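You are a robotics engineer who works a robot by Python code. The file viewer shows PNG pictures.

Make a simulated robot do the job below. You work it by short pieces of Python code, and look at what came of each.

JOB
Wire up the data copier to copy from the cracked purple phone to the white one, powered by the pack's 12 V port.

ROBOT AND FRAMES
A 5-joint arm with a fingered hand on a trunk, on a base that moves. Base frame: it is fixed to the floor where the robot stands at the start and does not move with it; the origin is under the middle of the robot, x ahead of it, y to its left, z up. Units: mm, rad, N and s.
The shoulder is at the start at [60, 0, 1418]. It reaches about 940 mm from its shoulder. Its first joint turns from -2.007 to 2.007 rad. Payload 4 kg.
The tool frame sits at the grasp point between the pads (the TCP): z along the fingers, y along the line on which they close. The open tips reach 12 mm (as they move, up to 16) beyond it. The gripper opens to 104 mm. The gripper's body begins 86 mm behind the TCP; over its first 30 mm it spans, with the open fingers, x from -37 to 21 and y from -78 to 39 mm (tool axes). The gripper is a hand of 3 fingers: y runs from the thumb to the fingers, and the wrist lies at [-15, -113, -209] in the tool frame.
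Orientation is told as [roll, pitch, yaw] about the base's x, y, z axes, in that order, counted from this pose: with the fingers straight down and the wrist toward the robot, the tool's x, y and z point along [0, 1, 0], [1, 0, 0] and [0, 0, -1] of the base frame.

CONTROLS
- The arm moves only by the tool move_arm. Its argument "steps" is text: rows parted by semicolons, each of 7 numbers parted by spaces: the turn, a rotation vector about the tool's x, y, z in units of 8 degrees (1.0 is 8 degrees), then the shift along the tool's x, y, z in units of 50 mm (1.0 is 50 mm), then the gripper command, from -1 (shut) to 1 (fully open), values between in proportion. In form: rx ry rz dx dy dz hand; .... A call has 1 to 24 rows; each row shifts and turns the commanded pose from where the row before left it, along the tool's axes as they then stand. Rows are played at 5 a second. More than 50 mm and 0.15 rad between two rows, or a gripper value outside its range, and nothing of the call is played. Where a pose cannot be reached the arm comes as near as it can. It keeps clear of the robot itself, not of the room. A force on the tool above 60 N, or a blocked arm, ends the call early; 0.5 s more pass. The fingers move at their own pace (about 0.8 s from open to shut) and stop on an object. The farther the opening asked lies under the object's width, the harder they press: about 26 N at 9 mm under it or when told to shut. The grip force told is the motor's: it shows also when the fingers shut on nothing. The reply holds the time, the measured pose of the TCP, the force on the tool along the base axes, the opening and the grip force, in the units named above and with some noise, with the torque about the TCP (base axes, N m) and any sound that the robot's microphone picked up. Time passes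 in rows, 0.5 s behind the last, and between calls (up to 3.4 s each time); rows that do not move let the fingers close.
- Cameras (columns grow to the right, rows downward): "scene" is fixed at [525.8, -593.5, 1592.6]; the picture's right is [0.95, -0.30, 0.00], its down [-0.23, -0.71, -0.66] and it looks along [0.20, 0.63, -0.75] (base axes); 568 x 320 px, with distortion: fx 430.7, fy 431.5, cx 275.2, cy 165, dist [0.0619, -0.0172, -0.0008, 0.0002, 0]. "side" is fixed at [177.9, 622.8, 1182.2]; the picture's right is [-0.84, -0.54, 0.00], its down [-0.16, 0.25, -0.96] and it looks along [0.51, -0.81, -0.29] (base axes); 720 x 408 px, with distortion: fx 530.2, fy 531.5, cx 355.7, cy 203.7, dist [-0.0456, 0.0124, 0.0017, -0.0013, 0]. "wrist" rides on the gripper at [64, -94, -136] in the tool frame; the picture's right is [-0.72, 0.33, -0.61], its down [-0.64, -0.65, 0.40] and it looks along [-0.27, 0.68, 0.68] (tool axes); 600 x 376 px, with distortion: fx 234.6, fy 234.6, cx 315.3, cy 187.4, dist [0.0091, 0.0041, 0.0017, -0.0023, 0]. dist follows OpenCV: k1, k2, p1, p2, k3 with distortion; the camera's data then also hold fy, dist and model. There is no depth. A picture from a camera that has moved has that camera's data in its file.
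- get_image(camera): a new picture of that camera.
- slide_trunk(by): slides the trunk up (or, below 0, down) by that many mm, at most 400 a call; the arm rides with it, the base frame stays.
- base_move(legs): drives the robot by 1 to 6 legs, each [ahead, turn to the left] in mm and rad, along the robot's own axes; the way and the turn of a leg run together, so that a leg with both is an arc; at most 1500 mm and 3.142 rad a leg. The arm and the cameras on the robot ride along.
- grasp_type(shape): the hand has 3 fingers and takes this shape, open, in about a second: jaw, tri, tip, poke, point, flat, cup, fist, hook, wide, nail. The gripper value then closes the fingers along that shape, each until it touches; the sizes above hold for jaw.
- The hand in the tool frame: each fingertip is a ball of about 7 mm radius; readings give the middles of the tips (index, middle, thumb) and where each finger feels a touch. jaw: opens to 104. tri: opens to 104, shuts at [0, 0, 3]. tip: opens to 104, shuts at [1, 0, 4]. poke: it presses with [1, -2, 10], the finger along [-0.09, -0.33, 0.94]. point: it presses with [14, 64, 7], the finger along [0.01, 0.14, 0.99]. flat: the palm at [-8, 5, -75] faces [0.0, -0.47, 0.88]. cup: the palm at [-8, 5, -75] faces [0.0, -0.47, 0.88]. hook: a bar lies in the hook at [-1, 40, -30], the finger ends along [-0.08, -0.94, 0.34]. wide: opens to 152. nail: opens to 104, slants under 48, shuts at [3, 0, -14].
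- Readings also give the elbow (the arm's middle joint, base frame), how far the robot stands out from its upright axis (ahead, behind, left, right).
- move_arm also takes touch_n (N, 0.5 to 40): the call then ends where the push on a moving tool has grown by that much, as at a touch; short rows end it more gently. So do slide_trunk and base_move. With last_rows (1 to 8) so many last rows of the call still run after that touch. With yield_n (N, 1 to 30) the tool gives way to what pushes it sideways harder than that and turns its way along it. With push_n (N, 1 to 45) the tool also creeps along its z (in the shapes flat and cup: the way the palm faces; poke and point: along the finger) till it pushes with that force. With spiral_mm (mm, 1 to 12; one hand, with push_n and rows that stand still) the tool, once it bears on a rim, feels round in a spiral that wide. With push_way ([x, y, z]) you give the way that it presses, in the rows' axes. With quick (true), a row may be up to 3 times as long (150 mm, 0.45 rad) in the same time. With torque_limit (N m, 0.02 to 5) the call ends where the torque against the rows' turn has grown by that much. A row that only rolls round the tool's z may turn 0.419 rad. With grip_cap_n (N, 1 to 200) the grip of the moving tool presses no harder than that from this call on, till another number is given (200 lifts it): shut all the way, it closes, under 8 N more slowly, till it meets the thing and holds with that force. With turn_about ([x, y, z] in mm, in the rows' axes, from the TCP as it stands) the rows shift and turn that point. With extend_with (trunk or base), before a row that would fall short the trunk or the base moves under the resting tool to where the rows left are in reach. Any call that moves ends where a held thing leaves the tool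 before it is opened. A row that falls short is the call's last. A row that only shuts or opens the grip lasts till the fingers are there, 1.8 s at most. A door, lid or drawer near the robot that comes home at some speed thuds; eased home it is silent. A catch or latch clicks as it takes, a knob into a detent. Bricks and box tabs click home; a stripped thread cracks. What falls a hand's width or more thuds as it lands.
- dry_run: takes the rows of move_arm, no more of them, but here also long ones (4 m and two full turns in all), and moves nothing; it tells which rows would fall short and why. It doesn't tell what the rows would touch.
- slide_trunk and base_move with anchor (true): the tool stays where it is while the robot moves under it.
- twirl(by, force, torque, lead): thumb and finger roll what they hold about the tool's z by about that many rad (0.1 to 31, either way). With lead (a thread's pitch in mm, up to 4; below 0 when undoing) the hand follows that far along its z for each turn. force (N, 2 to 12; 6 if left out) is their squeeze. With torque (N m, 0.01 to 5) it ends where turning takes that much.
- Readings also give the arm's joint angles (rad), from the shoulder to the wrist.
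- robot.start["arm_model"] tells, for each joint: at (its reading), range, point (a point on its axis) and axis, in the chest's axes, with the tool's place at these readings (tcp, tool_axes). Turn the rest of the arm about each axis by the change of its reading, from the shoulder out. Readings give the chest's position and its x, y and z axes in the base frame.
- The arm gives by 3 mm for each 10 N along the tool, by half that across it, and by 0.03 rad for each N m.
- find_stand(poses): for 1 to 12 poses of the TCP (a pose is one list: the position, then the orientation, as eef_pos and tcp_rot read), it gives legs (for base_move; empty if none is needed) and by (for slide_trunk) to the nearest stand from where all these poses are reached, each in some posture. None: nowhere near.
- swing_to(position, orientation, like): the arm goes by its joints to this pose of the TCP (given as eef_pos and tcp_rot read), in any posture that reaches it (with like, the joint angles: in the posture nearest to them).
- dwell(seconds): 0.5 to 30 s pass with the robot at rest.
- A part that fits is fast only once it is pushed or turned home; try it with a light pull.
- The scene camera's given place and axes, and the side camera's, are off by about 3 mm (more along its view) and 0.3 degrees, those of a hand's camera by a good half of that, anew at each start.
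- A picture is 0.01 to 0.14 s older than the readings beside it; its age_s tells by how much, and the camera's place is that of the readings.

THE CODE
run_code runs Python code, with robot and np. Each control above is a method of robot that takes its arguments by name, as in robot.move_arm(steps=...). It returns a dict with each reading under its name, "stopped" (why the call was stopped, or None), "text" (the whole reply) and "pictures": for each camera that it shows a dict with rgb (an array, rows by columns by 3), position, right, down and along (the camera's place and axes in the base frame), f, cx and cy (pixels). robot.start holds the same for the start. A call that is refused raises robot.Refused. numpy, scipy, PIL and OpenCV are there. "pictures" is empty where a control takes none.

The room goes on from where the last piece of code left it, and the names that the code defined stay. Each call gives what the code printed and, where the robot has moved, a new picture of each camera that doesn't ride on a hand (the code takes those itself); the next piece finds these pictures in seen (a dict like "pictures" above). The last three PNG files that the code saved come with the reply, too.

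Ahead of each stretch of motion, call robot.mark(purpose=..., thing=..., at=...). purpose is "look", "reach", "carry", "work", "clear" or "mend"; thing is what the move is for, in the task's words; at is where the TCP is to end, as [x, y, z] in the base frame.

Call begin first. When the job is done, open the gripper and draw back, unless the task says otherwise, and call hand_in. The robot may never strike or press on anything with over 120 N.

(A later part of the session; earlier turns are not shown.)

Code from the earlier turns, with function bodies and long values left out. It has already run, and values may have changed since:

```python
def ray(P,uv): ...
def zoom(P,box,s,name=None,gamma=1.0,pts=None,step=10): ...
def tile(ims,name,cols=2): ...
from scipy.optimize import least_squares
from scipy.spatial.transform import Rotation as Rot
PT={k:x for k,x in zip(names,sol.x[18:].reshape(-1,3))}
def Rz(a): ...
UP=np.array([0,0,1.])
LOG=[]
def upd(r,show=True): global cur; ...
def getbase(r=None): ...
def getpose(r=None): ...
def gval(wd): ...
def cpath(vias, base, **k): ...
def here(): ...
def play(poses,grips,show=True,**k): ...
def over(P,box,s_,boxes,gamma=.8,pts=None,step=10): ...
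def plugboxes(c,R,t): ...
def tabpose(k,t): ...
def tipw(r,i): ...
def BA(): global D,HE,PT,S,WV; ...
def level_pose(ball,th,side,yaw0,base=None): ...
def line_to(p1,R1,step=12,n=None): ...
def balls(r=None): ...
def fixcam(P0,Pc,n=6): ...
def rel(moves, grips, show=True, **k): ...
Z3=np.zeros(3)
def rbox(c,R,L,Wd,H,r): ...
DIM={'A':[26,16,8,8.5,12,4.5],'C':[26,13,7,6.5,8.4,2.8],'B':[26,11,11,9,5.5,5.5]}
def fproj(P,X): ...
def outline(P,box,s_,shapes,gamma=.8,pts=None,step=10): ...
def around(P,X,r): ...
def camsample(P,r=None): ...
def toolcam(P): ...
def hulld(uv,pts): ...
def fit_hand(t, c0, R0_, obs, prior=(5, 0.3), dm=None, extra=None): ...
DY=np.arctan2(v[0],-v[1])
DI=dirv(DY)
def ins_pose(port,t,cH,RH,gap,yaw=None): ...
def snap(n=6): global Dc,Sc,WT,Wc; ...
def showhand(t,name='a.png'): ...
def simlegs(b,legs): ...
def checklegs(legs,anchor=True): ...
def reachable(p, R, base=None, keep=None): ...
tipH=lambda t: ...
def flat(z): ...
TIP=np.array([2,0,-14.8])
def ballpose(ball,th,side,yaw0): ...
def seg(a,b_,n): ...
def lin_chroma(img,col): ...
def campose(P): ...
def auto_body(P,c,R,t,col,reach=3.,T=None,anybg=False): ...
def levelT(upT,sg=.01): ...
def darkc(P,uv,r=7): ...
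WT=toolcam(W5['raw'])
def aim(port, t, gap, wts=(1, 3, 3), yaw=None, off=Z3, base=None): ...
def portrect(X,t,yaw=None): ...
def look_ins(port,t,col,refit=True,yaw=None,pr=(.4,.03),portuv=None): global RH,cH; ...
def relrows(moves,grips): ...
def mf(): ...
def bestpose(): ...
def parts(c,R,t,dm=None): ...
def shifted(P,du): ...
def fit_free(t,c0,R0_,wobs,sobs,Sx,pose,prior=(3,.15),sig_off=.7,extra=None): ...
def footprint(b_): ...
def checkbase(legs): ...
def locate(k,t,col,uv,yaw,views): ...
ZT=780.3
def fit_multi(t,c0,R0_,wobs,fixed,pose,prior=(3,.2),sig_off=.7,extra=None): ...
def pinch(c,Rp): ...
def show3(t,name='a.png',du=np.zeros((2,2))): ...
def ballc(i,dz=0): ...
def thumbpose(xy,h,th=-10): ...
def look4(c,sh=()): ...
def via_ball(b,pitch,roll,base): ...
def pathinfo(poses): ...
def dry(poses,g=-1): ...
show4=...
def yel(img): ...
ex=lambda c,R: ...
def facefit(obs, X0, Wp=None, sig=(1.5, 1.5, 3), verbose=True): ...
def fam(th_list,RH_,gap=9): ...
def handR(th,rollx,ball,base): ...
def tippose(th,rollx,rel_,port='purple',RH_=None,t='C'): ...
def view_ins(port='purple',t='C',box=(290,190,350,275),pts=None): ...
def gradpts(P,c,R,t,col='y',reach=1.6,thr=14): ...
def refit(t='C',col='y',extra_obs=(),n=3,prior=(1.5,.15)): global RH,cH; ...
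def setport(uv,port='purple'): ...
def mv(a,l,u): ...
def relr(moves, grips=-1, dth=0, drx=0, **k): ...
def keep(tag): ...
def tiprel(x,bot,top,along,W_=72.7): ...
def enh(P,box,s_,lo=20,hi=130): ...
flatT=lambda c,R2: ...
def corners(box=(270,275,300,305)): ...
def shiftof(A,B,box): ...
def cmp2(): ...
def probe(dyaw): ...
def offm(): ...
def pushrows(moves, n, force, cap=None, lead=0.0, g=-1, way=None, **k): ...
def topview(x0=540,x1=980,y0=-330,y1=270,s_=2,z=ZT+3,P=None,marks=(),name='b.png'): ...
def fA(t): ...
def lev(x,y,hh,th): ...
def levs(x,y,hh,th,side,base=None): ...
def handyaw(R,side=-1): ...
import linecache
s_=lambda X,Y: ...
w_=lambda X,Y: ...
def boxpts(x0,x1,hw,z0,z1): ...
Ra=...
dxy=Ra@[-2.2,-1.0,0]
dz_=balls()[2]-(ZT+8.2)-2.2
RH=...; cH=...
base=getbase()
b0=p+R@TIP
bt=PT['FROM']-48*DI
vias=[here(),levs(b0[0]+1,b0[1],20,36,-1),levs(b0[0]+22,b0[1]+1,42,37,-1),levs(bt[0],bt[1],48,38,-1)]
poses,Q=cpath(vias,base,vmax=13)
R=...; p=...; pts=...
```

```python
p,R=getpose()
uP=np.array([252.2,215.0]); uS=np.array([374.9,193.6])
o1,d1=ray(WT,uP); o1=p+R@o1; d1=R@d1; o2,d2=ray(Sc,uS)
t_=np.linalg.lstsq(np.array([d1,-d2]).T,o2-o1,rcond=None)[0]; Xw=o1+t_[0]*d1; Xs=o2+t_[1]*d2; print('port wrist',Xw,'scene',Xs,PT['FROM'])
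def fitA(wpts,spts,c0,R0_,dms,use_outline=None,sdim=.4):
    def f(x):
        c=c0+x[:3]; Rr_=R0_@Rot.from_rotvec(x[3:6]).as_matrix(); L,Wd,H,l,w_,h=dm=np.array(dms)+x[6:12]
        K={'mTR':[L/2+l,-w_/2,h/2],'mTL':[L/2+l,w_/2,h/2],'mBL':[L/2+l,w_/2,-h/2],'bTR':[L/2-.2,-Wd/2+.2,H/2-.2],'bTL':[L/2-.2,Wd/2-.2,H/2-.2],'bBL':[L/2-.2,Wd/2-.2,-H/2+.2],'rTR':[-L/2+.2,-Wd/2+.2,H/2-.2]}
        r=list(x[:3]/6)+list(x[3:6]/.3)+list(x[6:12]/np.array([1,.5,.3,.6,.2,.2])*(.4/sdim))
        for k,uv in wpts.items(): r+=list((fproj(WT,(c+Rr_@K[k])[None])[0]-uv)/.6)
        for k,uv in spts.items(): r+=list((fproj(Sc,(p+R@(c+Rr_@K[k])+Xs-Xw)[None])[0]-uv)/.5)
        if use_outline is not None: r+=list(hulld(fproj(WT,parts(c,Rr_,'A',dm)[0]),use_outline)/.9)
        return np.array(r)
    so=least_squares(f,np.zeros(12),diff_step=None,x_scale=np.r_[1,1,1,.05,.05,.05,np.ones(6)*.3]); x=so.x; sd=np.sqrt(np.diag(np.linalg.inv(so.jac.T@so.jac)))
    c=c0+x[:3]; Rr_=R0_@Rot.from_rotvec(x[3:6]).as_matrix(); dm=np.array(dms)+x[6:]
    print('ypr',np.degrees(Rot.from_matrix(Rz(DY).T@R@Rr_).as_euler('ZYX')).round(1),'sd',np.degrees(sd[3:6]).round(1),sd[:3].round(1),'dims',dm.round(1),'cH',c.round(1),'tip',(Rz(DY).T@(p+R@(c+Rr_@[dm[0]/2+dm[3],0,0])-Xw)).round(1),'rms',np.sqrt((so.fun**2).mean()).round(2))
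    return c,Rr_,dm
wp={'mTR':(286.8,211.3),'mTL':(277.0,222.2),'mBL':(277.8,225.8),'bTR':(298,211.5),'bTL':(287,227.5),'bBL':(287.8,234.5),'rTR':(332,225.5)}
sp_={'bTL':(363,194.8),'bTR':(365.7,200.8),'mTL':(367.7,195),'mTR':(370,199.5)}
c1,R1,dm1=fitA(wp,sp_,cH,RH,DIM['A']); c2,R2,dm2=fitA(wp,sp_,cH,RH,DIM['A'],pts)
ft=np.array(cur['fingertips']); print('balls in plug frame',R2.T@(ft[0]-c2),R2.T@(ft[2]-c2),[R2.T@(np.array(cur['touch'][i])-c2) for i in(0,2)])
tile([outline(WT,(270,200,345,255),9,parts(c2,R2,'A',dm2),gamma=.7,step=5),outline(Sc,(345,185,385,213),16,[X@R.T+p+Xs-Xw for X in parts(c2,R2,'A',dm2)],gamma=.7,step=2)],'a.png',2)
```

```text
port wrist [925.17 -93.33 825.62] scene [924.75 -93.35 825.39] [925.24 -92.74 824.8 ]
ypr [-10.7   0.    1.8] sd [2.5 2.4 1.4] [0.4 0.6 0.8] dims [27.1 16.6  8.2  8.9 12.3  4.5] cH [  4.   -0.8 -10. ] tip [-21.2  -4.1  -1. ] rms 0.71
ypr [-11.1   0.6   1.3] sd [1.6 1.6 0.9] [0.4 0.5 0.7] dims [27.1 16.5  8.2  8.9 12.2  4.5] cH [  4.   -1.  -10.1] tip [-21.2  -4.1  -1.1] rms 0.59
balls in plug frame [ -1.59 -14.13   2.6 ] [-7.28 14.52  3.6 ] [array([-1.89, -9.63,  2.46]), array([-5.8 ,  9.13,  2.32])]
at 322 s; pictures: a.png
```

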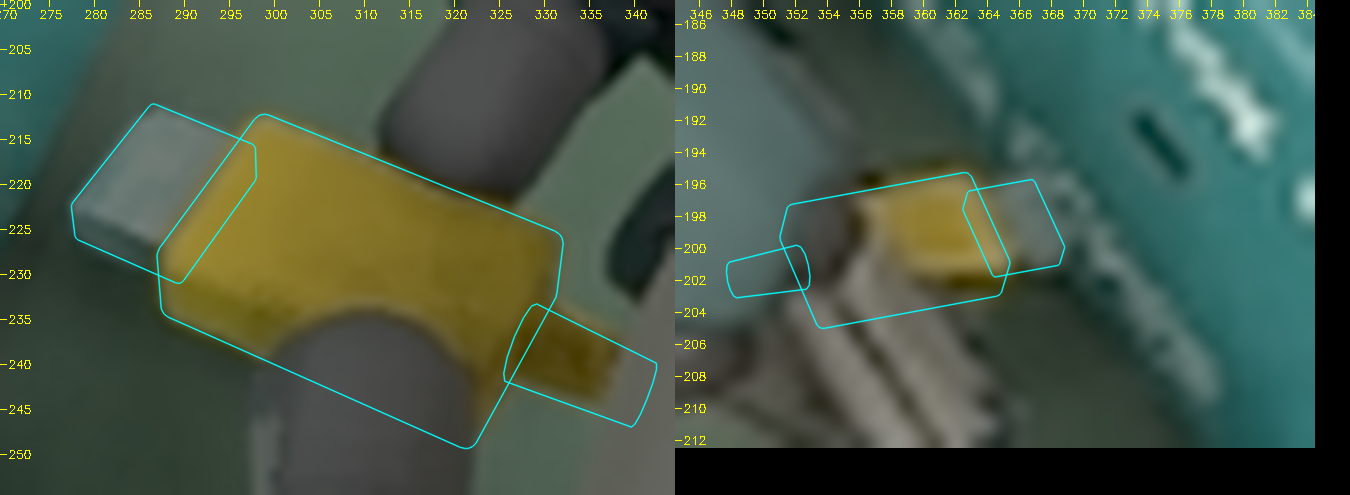

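```python
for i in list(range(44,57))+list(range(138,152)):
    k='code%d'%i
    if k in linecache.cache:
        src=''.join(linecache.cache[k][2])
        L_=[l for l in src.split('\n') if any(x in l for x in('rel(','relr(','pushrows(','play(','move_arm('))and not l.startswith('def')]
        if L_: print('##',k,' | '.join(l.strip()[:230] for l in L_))
for r_ in LOG:
    if 222<r_['time']<250:
        p,R=getpose(r_); print(r_['time'],(Rz(DY).T@(p+R@TIP-PT['purple'])).round(1),'yaw',round(handyaw(R,1),1),'open',r_['opening'],'grip',r_['grip_force'],'F',(np.array(r_.get('mean force',r_['contact_force']))@Rz(DY)).round(1),(r_['stopped'] or '')[:30],r_.get('sound',''))
```

```text
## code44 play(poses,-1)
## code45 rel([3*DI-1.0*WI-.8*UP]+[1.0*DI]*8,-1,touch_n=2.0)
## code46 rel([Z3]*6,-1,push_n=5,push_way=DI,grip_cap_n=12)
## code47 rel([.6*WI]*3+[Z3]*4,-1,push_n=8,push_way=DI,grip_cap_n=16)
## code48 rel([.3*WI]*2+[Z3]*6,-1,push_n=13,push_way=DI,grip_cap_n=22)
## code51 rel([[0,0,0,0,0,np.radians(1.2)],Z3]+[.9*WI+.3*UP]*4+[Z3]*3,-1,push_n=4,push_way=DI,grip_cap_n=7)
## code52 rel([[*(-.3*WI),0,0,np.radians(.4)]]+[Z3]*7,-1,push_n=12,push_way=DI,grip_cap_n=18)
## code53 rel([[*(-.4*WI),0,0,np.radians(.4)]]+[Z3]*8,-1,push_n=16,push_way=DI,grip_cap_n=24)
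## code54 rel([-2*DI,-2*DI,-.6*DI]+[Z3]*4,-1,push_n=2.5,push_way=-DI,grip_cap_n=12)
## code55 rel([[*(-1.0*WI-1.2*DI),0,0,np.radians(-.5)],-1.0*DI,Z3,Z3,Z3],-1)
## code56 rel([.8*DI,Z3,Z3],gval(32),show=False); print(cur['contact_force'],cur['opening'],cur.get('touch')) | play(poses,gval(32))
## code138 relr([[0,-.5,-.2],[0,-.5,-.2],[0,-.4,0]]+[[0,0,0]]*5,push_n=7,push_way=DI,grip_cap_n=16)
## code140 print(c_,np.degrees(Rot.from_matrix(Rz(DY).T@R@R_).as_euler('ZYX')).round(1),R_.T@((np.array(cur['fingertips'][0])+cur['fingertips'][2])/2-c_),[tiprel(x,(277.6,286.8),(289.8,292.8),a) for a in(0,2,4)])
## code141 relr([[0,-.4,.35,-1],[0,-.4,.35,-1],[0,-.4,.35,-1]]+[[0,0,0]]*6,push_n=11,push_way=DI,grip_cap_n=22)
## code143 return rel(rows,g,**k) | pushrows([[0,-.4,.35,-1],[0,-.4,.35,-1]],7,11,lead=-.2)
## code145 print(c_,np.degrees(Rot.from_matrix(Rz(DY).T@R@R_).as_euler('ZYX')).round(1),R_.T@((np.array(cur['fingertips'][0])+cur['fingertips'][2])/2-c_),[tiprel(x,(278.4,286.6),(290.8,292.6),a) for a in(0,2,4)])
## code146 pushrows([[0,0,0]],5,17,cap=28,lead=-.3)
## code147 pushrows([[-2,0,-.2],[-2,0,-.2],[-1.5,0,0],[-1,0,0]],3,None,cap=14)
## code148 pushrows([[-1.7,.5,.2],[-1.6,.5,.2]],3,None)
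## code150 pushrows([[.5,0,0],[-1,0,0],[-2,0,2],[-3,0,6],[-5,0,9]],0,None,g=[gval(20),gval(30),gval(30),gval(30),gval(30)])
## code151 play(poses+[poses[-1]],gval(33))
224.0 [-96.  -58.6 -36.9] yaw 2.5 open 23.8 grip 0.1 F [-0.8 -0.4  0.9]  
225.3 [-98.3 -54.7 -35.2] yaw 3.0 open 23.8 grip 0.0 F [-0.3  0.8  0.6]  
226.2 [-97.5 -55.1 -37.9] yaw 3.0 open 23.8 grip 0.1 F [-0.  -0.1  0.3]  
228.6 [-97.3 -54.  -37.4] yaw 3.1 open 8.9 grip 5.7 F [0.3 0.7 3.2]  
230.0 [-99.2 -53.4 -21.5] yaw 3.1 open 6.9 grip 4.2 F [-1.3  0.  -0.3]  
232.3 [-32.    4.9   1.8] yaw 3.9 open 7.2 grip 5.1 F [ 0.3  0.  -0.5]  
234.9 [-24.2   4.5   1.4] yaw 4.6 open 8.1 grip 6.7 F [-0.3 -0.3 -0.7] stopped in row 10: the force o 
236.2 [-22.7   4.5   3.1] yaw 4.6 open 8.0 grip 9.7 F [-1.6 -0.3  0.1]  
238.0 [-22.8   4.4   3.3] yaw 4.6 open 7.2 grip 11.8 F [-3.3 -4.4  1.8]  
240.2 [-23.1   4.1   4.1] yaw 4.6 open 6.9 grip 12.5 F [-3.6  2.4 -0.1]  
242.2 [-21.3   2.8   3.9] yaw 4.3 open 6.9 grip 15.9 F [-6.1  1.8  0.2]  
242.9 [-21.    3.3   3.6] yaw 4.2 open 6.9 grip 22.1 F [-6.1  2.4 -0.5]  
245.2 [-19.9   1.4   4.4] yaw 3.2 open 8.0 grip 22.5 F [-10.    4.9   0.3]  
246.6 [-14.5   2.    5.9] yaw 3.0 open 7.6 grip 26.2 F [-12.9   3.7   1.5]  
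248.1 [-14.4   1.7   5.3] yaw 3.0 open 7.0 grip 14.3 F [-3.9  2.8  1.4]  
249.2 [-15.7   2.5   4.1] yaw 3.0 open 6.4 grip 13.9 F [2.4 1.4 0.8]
at 322 s; pictures: none, as the robot has not moved
```

```python
cH,RH=c2,R2; DIM['A']=list(dm2); PT['FROM']=Xw.copy()
for wts in[(1,1,3),(1,1,2),(1,1,5)]: print(wts,aim('FROM','A',7,wts)[2])
pa_,Ra_,e_=aim('FROM','A',7,(1,1,2.5)); print(e_)
ps=[reachable(*x,keep=tipH('A'))[:2] for x in seg(getpose(),(pa_,Ra_),3)]
play(ps+[ps[-1]]*2,-1)
snap(24); p,R=getpose(); print((Rz(DY).T@(p+R@tipH('A')-PT['FROM'])).round(1))
tile([outline(WT,(255,195,345,255),13,list(parts(cH,RH,'A'))+[(portrect(PT['FROM'],'A')-p)@R],gamma=.7,step=5),zoom(WT,(255,195,345,255),13,gamma=.7,step=5)],'a.png',1)
tile([zoom(Sc,(352,182,384,208),19,gamma=.7,step=2),outline(Sc,(352,182,384,208),19,[X@R.T+p+Xs-Xw for X in parts(cH,RH,'A')],gamma=.7,step=2)],'b.png',2)
```

```text
(1, 1, 3) [-0.55  0.55 -9.36]
(1, 1, 2) [-1.13  1.16 -8.74]
(1, 1, 5) [-0.21  0.2  -9.73]
[-0.77  0.77 -9.13]
t 323.0 stop: None pos [898.2, -92.8, 816.0] F [-0.3, -0.3, -0.1] T [-0.01, 0.04, -0.05] open 13.3 grip 4.3 tips [[2.8, 12.9, -14.0], [-8.0, -3.2, -55.0], [2.4, -16.2, -16.6]] q [-0.82  1.29  0.83  0.11  0.88] chest [304.5, 554.8, 1062.8]
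   mean force : [-0.31, -0.19, -0.1]
   touch : [[2.7, 7.5, -13.9], None, [1.7, -9.6, -14.7]]
   joints allow a turn about the tool's z of : [0.0, 0.0]
   stops so far : 1
   err [-0.68  1.35  0.5 ] [0.1  0.26 0.22]
[-7.5  1.5  0.4]
at 323 s; pictures: scene, side, a.png, b.png
```

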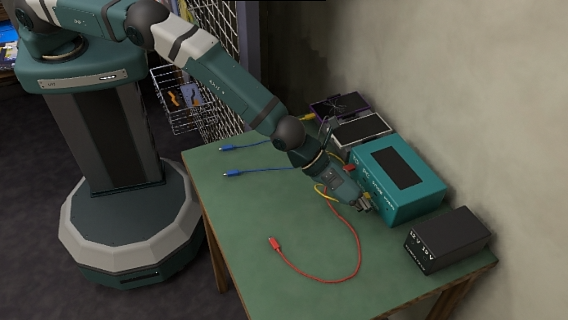

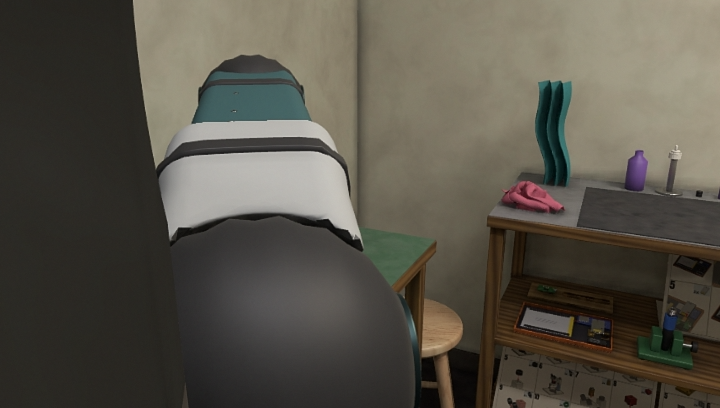

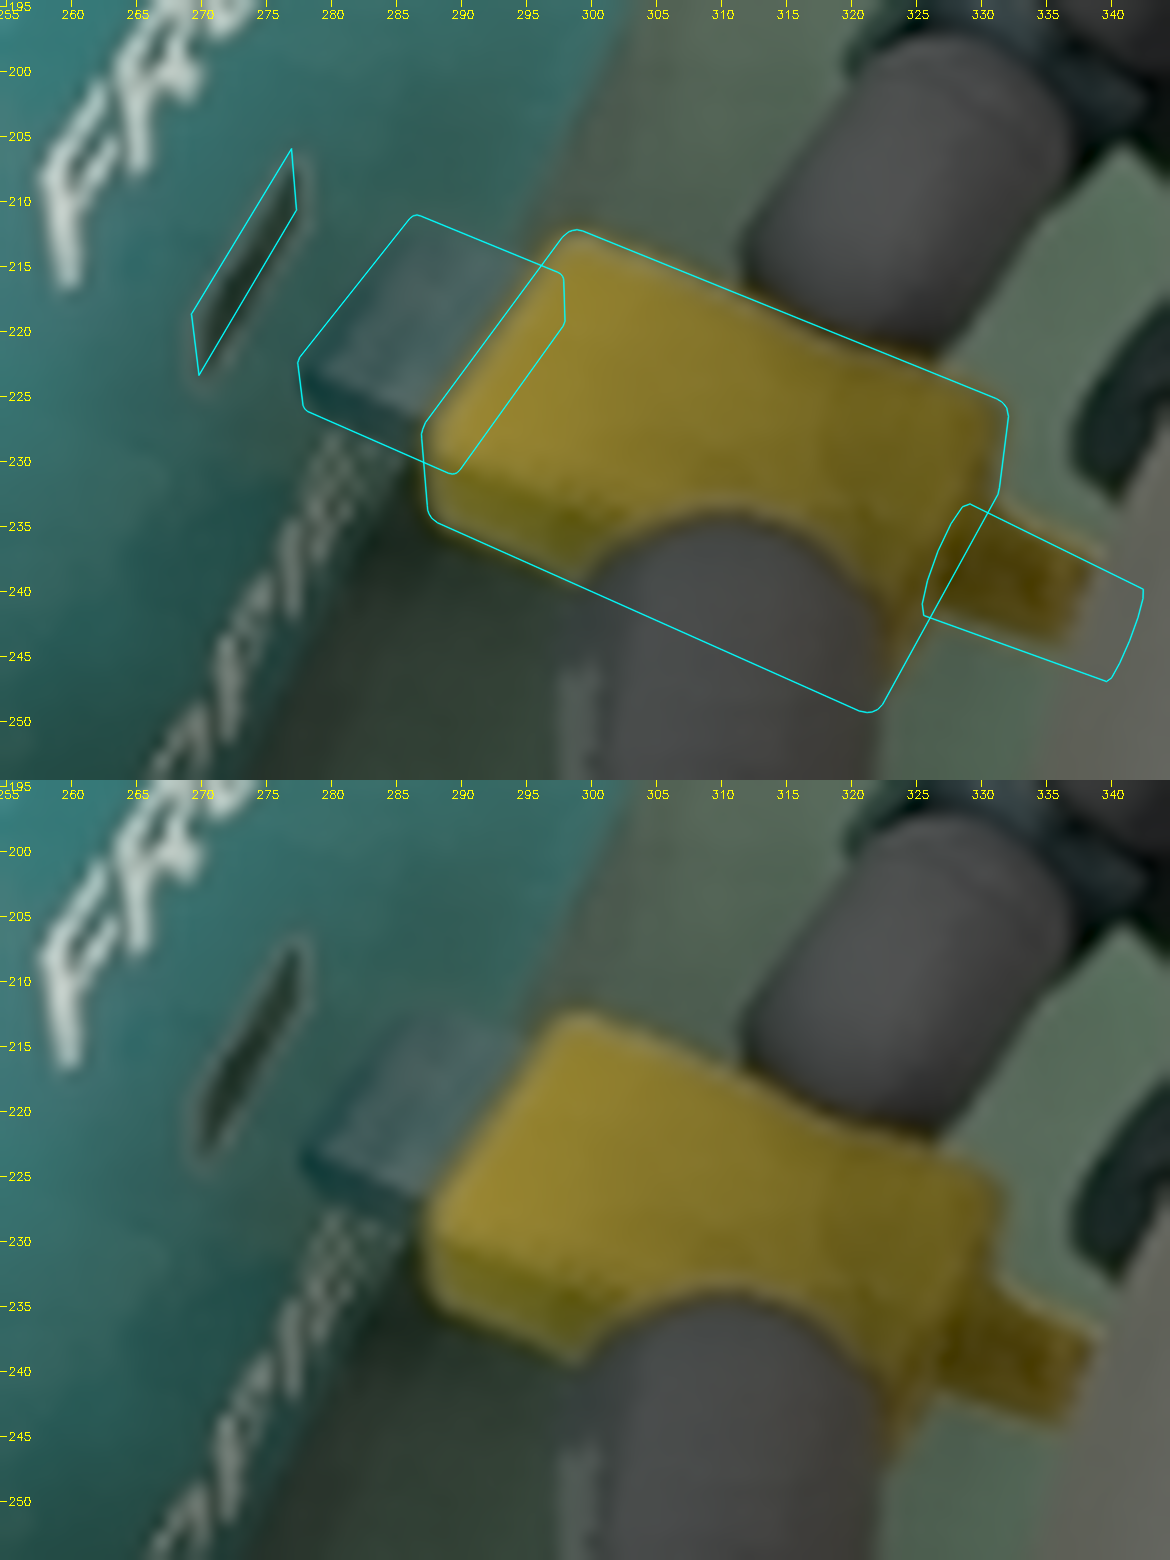

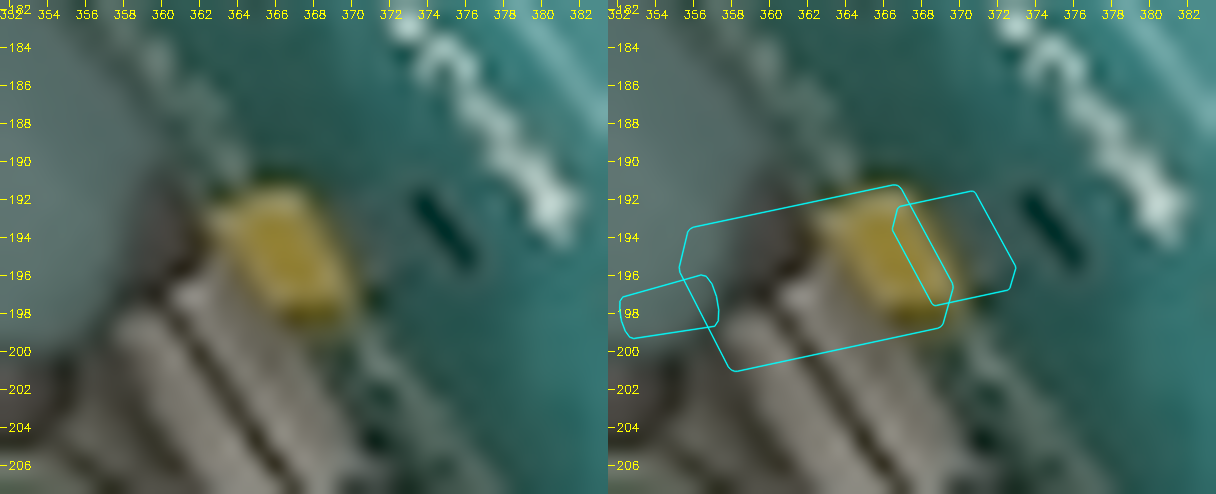

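```python
setport((273.9,215.5),'FROM'); p,R=getpose(); e_=Rz(DY).T@(p+R@tipH('A')-PT['FROM']); print(e_)
robot.mark(purpose='work',thing='yellow cable USB-A plug into FROM',at=(p+16*DI).round().tolist())
relr([[2.5,-.6,-.4],[1.5,-.2,-.1]]+[[1,0,0]]*8,touch_n=2.0)
def viewA(port='FROM',box=(265,195,345,255),sbox=(352,182,384,208),t='A',n=20):
    snap(n); p,R=getpose(); print('tip',(Rz(DY).T@(p+R@tipH(t)-PT[port])).round(1),'F',mf().round(1),'ball',(Rz(DY).T@(p+R@TIP-PT[port])).round(1))
    tile([outline(WT,box,8,list(parts(cH,RH,t))+[(portrect(PT[port],t)-p)@R],gamma=.65,step=5),zoom(WT,box,8,gamma=.65,step=5),outline(Sc,sbox,19,[X@R.T+p for X in parts(cH,RH,t)]+[portrect(PT[port],t)],gamma=.65,step=2),zoom(Sc,sbox,19,gamma=.65,step=2)],'a.png',2)
viewA()
```

```text
port shift [-0.55  0.38 -0.52]
[-6.92  1.08  0.94]
t 325.4 stop: stopped in row 9: the force on the tool changed by as much as was asked; the commanded pose now lies on the row's line, as far along as the tool got pos [908.7, -92.0, 815.5] F [-2.0, -1.3, 0.1] T [0.0, 0.0, -0.01] open 13.4 grip 4.9 tips [[2.6, 12.8, -14.5], [-8.4, -3.5, -56.1], [3.2, -15.5, -14.5]] q [-0.83  1.32  0.77  0.14  0.89] chest [304.4, 554.7, 1062.8]
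   touch : [[2.8, 7.3, -10.9], None, [2.9, -10.4, -14.8]]
   joints allow a turn about the tool's z of : [0.0, 0.0]
   stops so far : 1
   stopped in row 9 : the force on the tool changed by as much as was asked; the commanded pose now lies on the row's line, as far along as the tool got
   err [-1.51  0.19 -0.  ] [ 0.3  -0.09 -0.12]
tip [3.6 0.8 0.5] F [-2.1 -1.1  0.1] ball [-23.2   3.3   3.3]
at 325 s; pictures: scene, side, a.png
```

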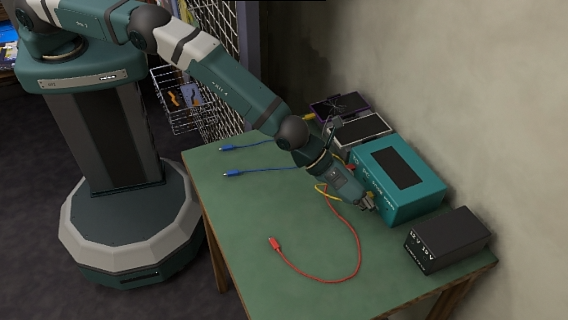

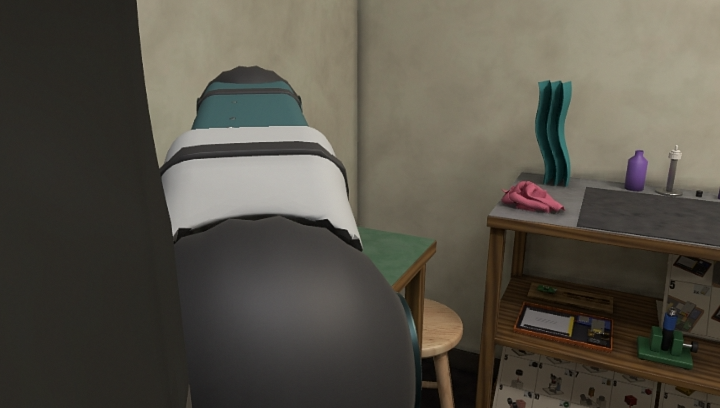

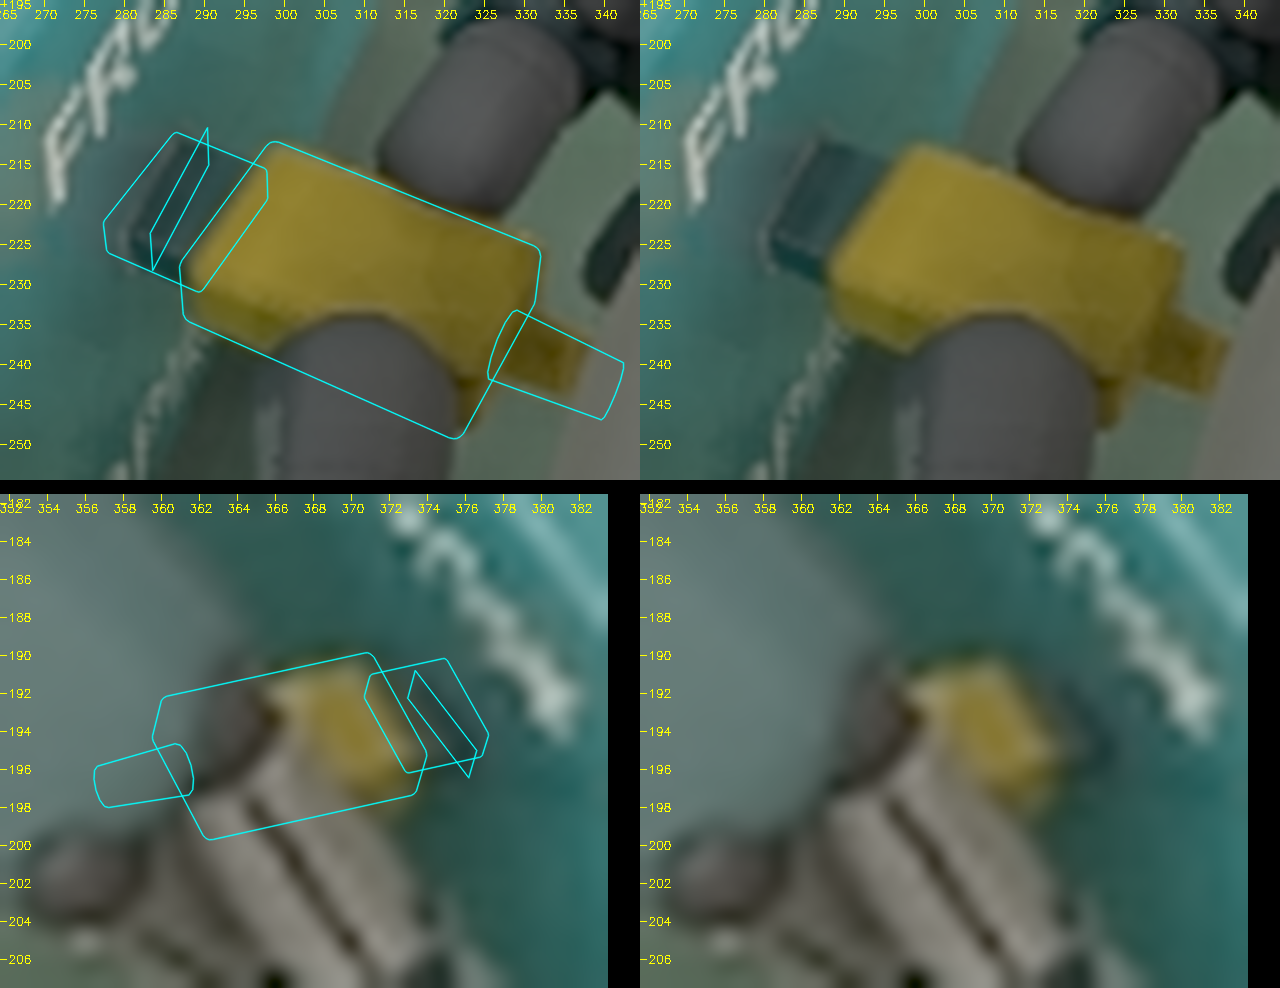

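```python
pushrows([[0,-1,0],[0,-1,0],[0,-1,0]],4,4,cap=9)
viewA()
```

```text
off 0.23
t 327.0 stop: None pos [909.7, -95.9, 815.6] F [-3.1, 0.7, -0.3] T [0.03, -0.04, 0.03] open 12.1 grip 8.6 tips [[3.6, 12.4, -14.4], [-8.2, -2.0, -59.0], [3.3, -15.1, -15.1]] q [-0.82  1.33  0.73  0.15  0.88] chest [304.1, 554.8, 1062.8]
   mean force : [-3.34, 0.04, 0.35]
   touch : [[0.8, 6.2, -10.8], None, [1.2, -9.6, -11.8]]
   joints allow a turn about the tool's z of : [0.0, 0.0]
   stops so far : 1
tip [ 4.2 -3.1  0.6] F [-3.3  0.4  0.4] ball [-22.6  -0.6   3.4]
at 327 s; pictures: scene, side, a.png
```

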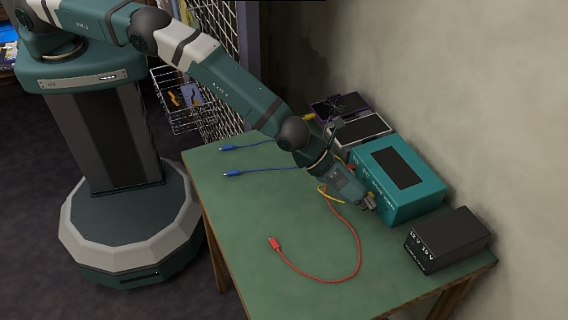

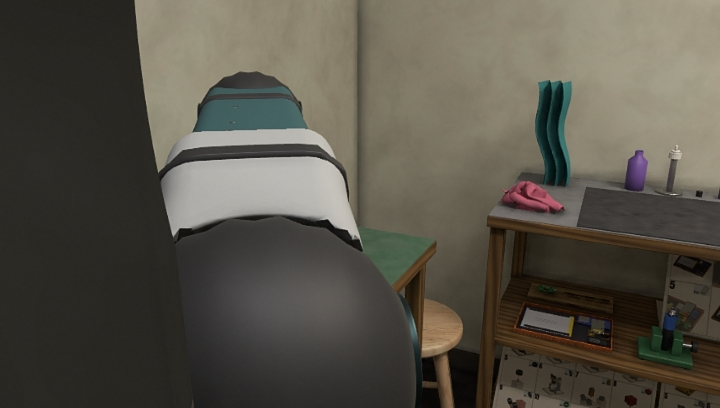

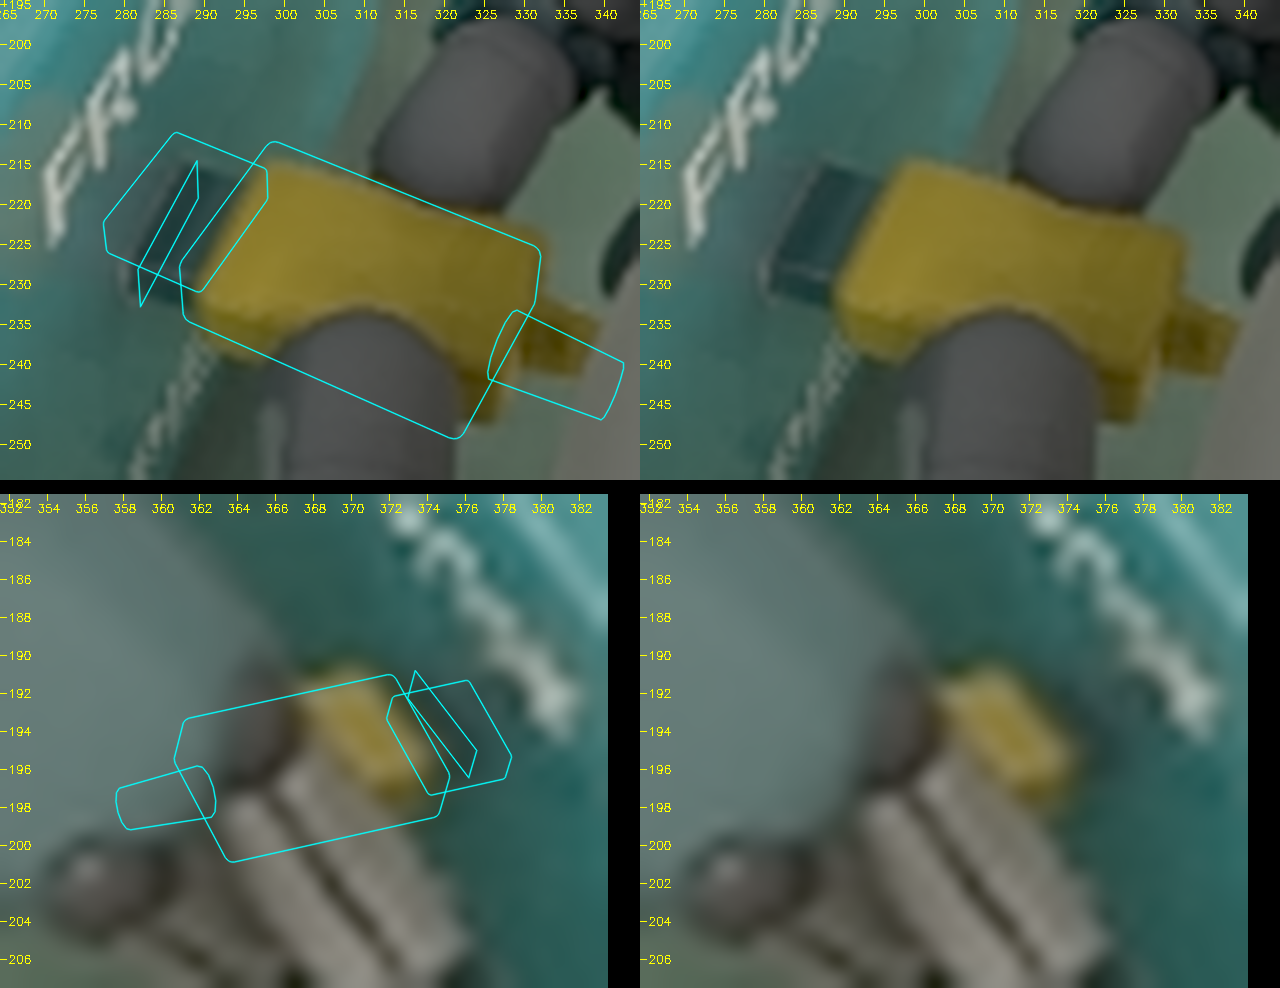

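```python
def refit2(t,col,port=None,along=None):
    global cH,RH
    ft=np.array(cur['fingertips']); mid=(ft[0]+ft[2])/2; z0=(RH.T@(mid-cH))[2]
    ex=lambda c,R:[(R[:,1]@(c-mid))/.5,(R[:,2]@(mid-c)-z0)/1.]
    for it,rc in enumerate((3,2.5,1.6,1.6)):
        pts=gradpts(WT,cH,RH,t,col,reach=rc); cH,RH=fit_hand(t,cH,RH,[(WT,None,0,pts,.5)],prior=(1.5,.1),extra=ex)
    p,R=getpose(); print('ypr',np.degrees(Rot.from_matrix(Rz(DY).T@R@RH).as_euler('ZYX')).round(1),'pinch',(RH.T@(mid-cH)).round(1)); return pts
pts=refit2('A','y'); p,R=getpose(); print((Rz(DY).T@(p+R@tipH('A')-PT['FROM'])).round(1))
tile([outline(WT,(272,205,342,252),9,parts(cH,RH,'A'),gamma=.65,step=5,pts=pts),enh(WT,(272,208,302,238),16,20,120)],'a.png',2)
```

```text
fit [-1.86  1.58  2.18] [-9.26 11.01 -1.34] sd [0.26 0.37 0.48] [2.34 1.64 1.07] rms 1.7
fit [-0.27  0.13  0.29] [-5.53 -5.11  3.67] sd [0.21 0.34 0.45] [2.03 2.1  1.  ] rms 1.2
fit [ 0.02 -0.41 -0.6 ] [ 3.13 -4.38  1.55] sd [0.2  0.32 0.44] [2.67 2.13 0.95] rms 1.13
fit [ 0.18 -0.44 -0.83] [ 4.48 -6.56  4.06] sd [0.22 0.34 0.49] [3.03 1.63 0.89] rms 1.22
ypr [ 1.4 -2.1 -7.1] pinch [-2.2  0.9  5.5]
[ 3.5 -0.2 -0.2]
at 327 s; pictures: a.png
```

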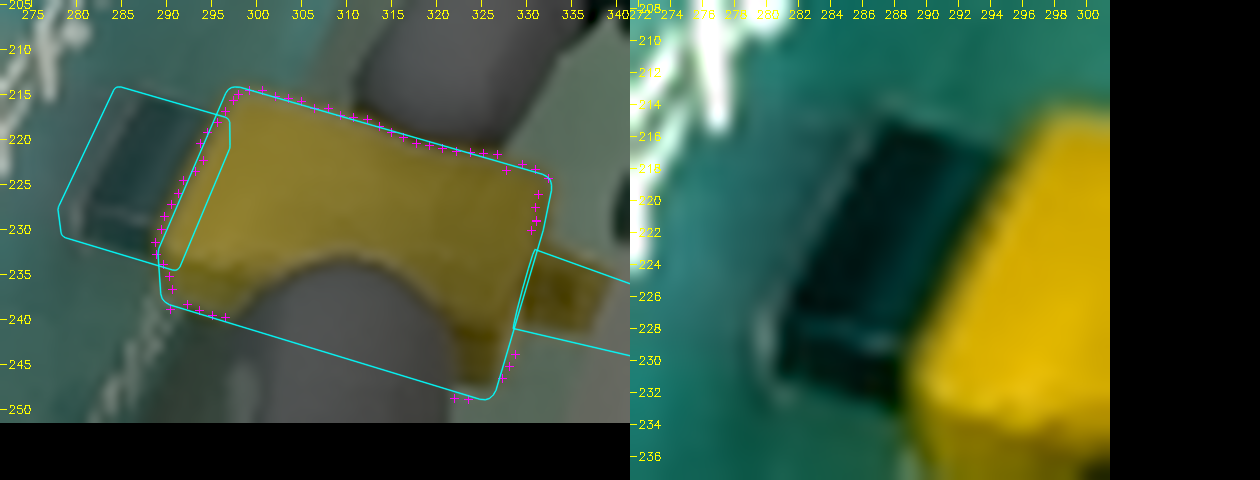

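```python
pushrows([[0,0,0]],6,12,cap=20)
viewA()
```

```text
off 0.05
t 328.8 stop: None pos [912.7, -96.1, 816.6] F [-12.3, -2.1, -0.7] T [0.06, -0.12, 0.02] open 11.2 grip 20.2 tips [[5.0, 11.7, -12.9], [-8.2, -2.0, -59.0], [0.8, -15.2, -14.8]] q [-0.83  1.36  0.69  0.18  0.89] chest [303.6, 555.3, 1062.3]
   mean force : [-9.21, -1.96, 0.33]
   touch : [[1.7, 7.9, -8.9], None, [-0.7, -8.9, -10.8]]
   joints allow a turn about the tool's z of : [0.0, 0.0]
   stops so far : 1
tip [ 6.4 -0.7  0.8] F [-9.4 -0.9  0.3] ball [-19.6  -1.2   4.4]
at 329 s; pictures: scene, side, a.png
```

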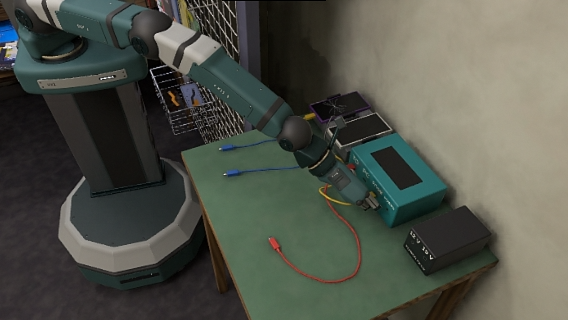

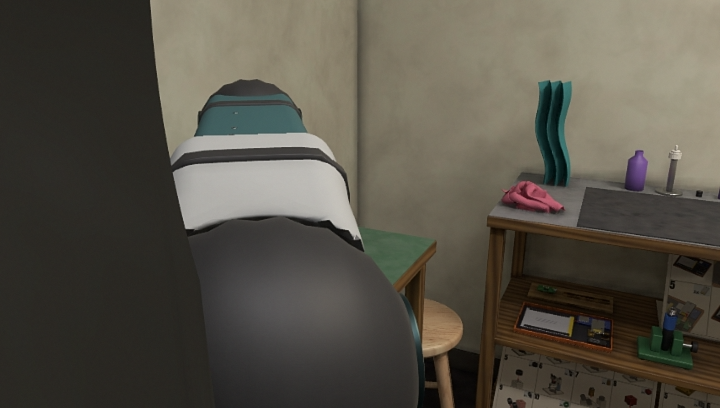

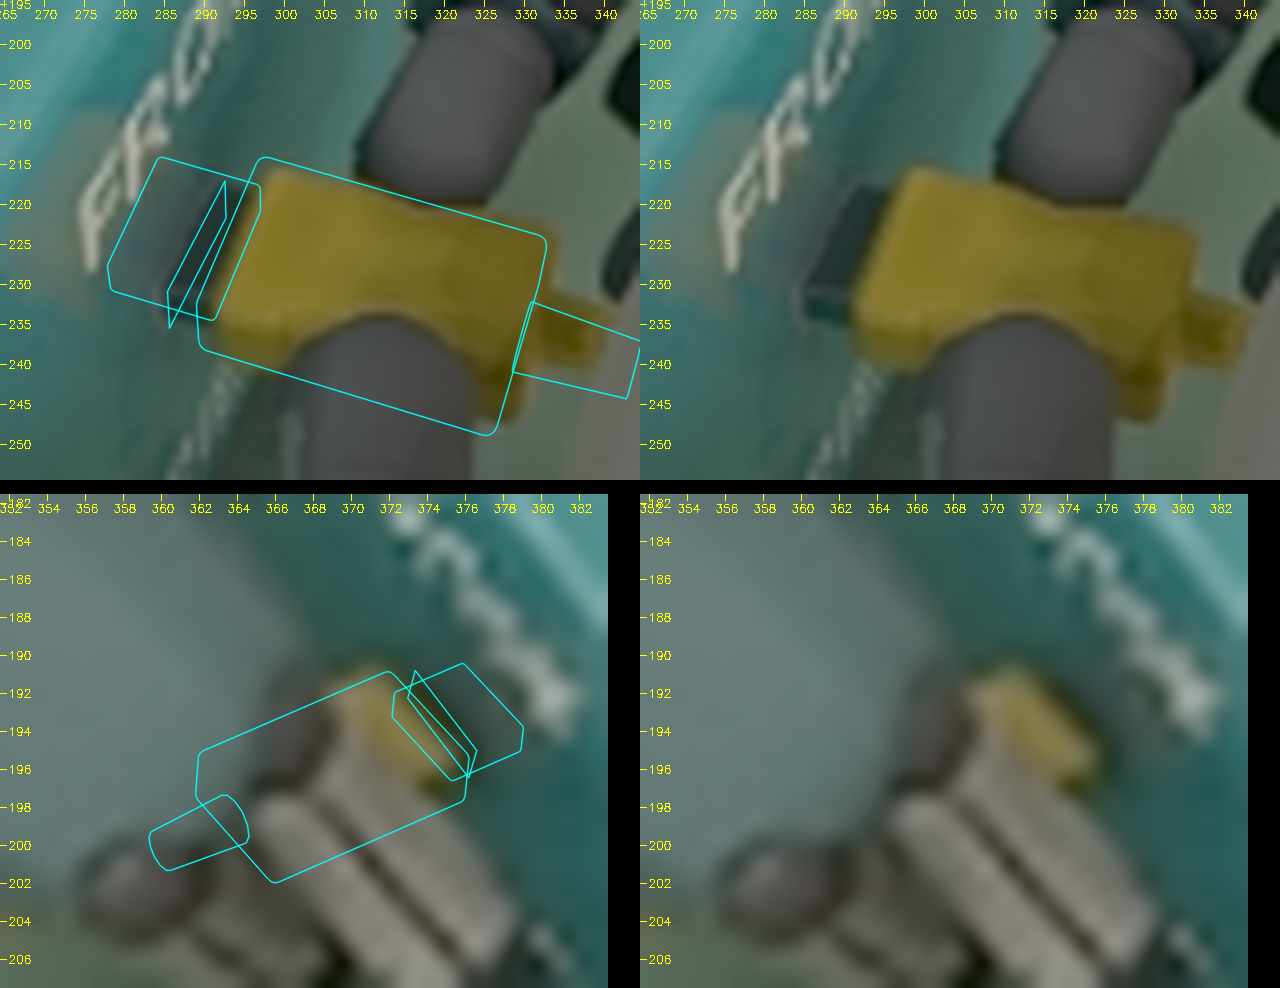

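```python
pushrows([[0,.6,-.1],[0,.5,-.1]],5,17,cap=27)
viewA(); print(cur['text'])
```

```text
off 0.38
t 330.4 stop: None pos [917.8, -94.0, 816.3] F [-16.3, -1.6, 2.1] T [0.03, -0.13, 0.08] open 11.2 grip 26.2 tips [[3.9, 12.2, -12.9], [-8.2, -2.0, -59.0], [2.9, -15.9, -14.4]] q [-0.83  1.38  0.66  0.19  0.88] chest [303.1, 555.4, 1062.4]
   mean force : [-12.64, -1.99, -0.09]
   touch : [[0.5, 7.3, -8.8], None, [0.0, -10.2, -9.1]]
   joints allow a turn about the tool's z of : [0.0, 0.0]
   heard : snap
   stops so far : 1
tip [11.7  1.   0.6] F [-12.8  -0.6  -0.1] ball [-14.4   0.4   4.1]
time: 330.4
eef_pos: [917.8, -94.0, 816.3]
tcp_rot: [0.664, -0.04, -1.468]
contact_force: [-16.3, -1.6, 2.1]
mean force: [-12.64, -1.99, -0.09]
torque: [0.03, -0.13, 0.08]
opening: 11.2
grip_force: 26.2
shape: nail
fingertips: [[3.9, 12.2, -12.9], [-8.2, -2.0, -59.0], [2.9, -15.9, -14.4]]
touch: [[0.5, 7.3, -8.8], -, [0.0, -10.2, -9.1]]
joint angles: [-0.834, 1.375, 0.0, 0.658, 0.0, 0.188, 0.881]
elbow: [537.5, 247.5, 1095.1]
joints allow a turn about the tool's z of: [0.0, 0.0]
trunk travel left (down, up): [-576.0, 414.0]
robot x, y, heading: [302.5, 555.7, -1.633]
stands out: [664.0, 286.0, 665.0, 326.0]
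chest position: [303.1, 555.4, 1062.4]
chest axes: [[-0.0667, -0.9978, -0.0003], [0.9978, -0.0667, 0.0013], [-0.0014, -0.0002, 1.0]]
heard: snap
stops so far: 1
at 330 s; pictures: scene, side, a.png
```

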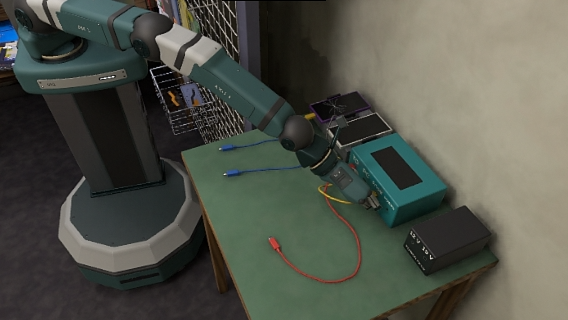

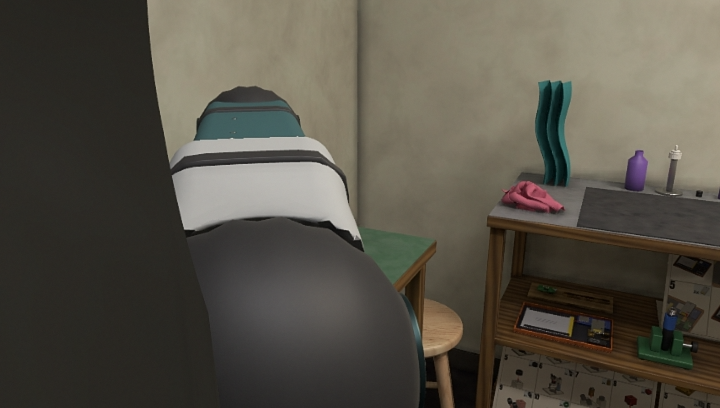

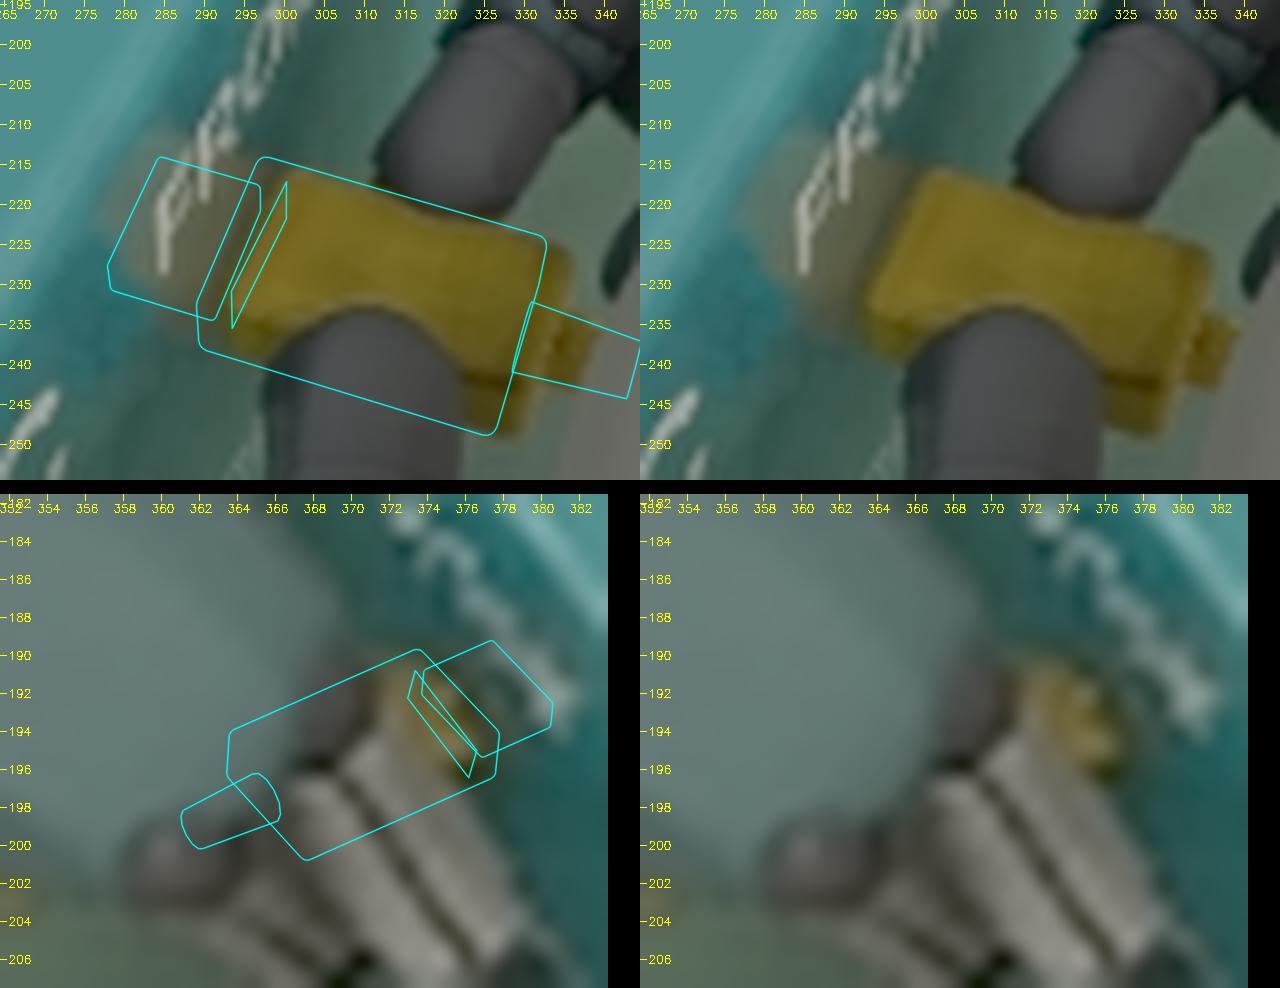

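```python
pushrows([[-2.5,0,0],[-2.5,0,0],[-2,0,0],[-1.3,0,0]],3,None,cap=14)
viewA()
```

```text
off 0.38
t 331.9 stop: None pos [916.2, -94.4, 814.6] F [2.6, -0.6, -0.9] T [0.05, 0.02, -0.07] open 11.1 grip 14.2 tips [[5.2, 12.0, -12.6], [-8.2, -2.0, -59.0], [4.9, -15.3, -15.0]] q [-0.83  1.36  0.7   0.17  0.88] chest [303.9, 554.6, 1062.8]
   mean force : [1.33, -2.68, -0.38]
   touch : [[6.7, 7.5, -9.7], None, [3.7, -9.6, -12.9]]
   joints allow a turn about the tool's z of : [0.0, 0.0]
   stops so far : 1
tip [10.1  0.8 -1.3] F [ 1.  -2.8 -0.4] ball [-15.9   0.2   2.4]
at 332 s; pictures: scene, side, a.png
```

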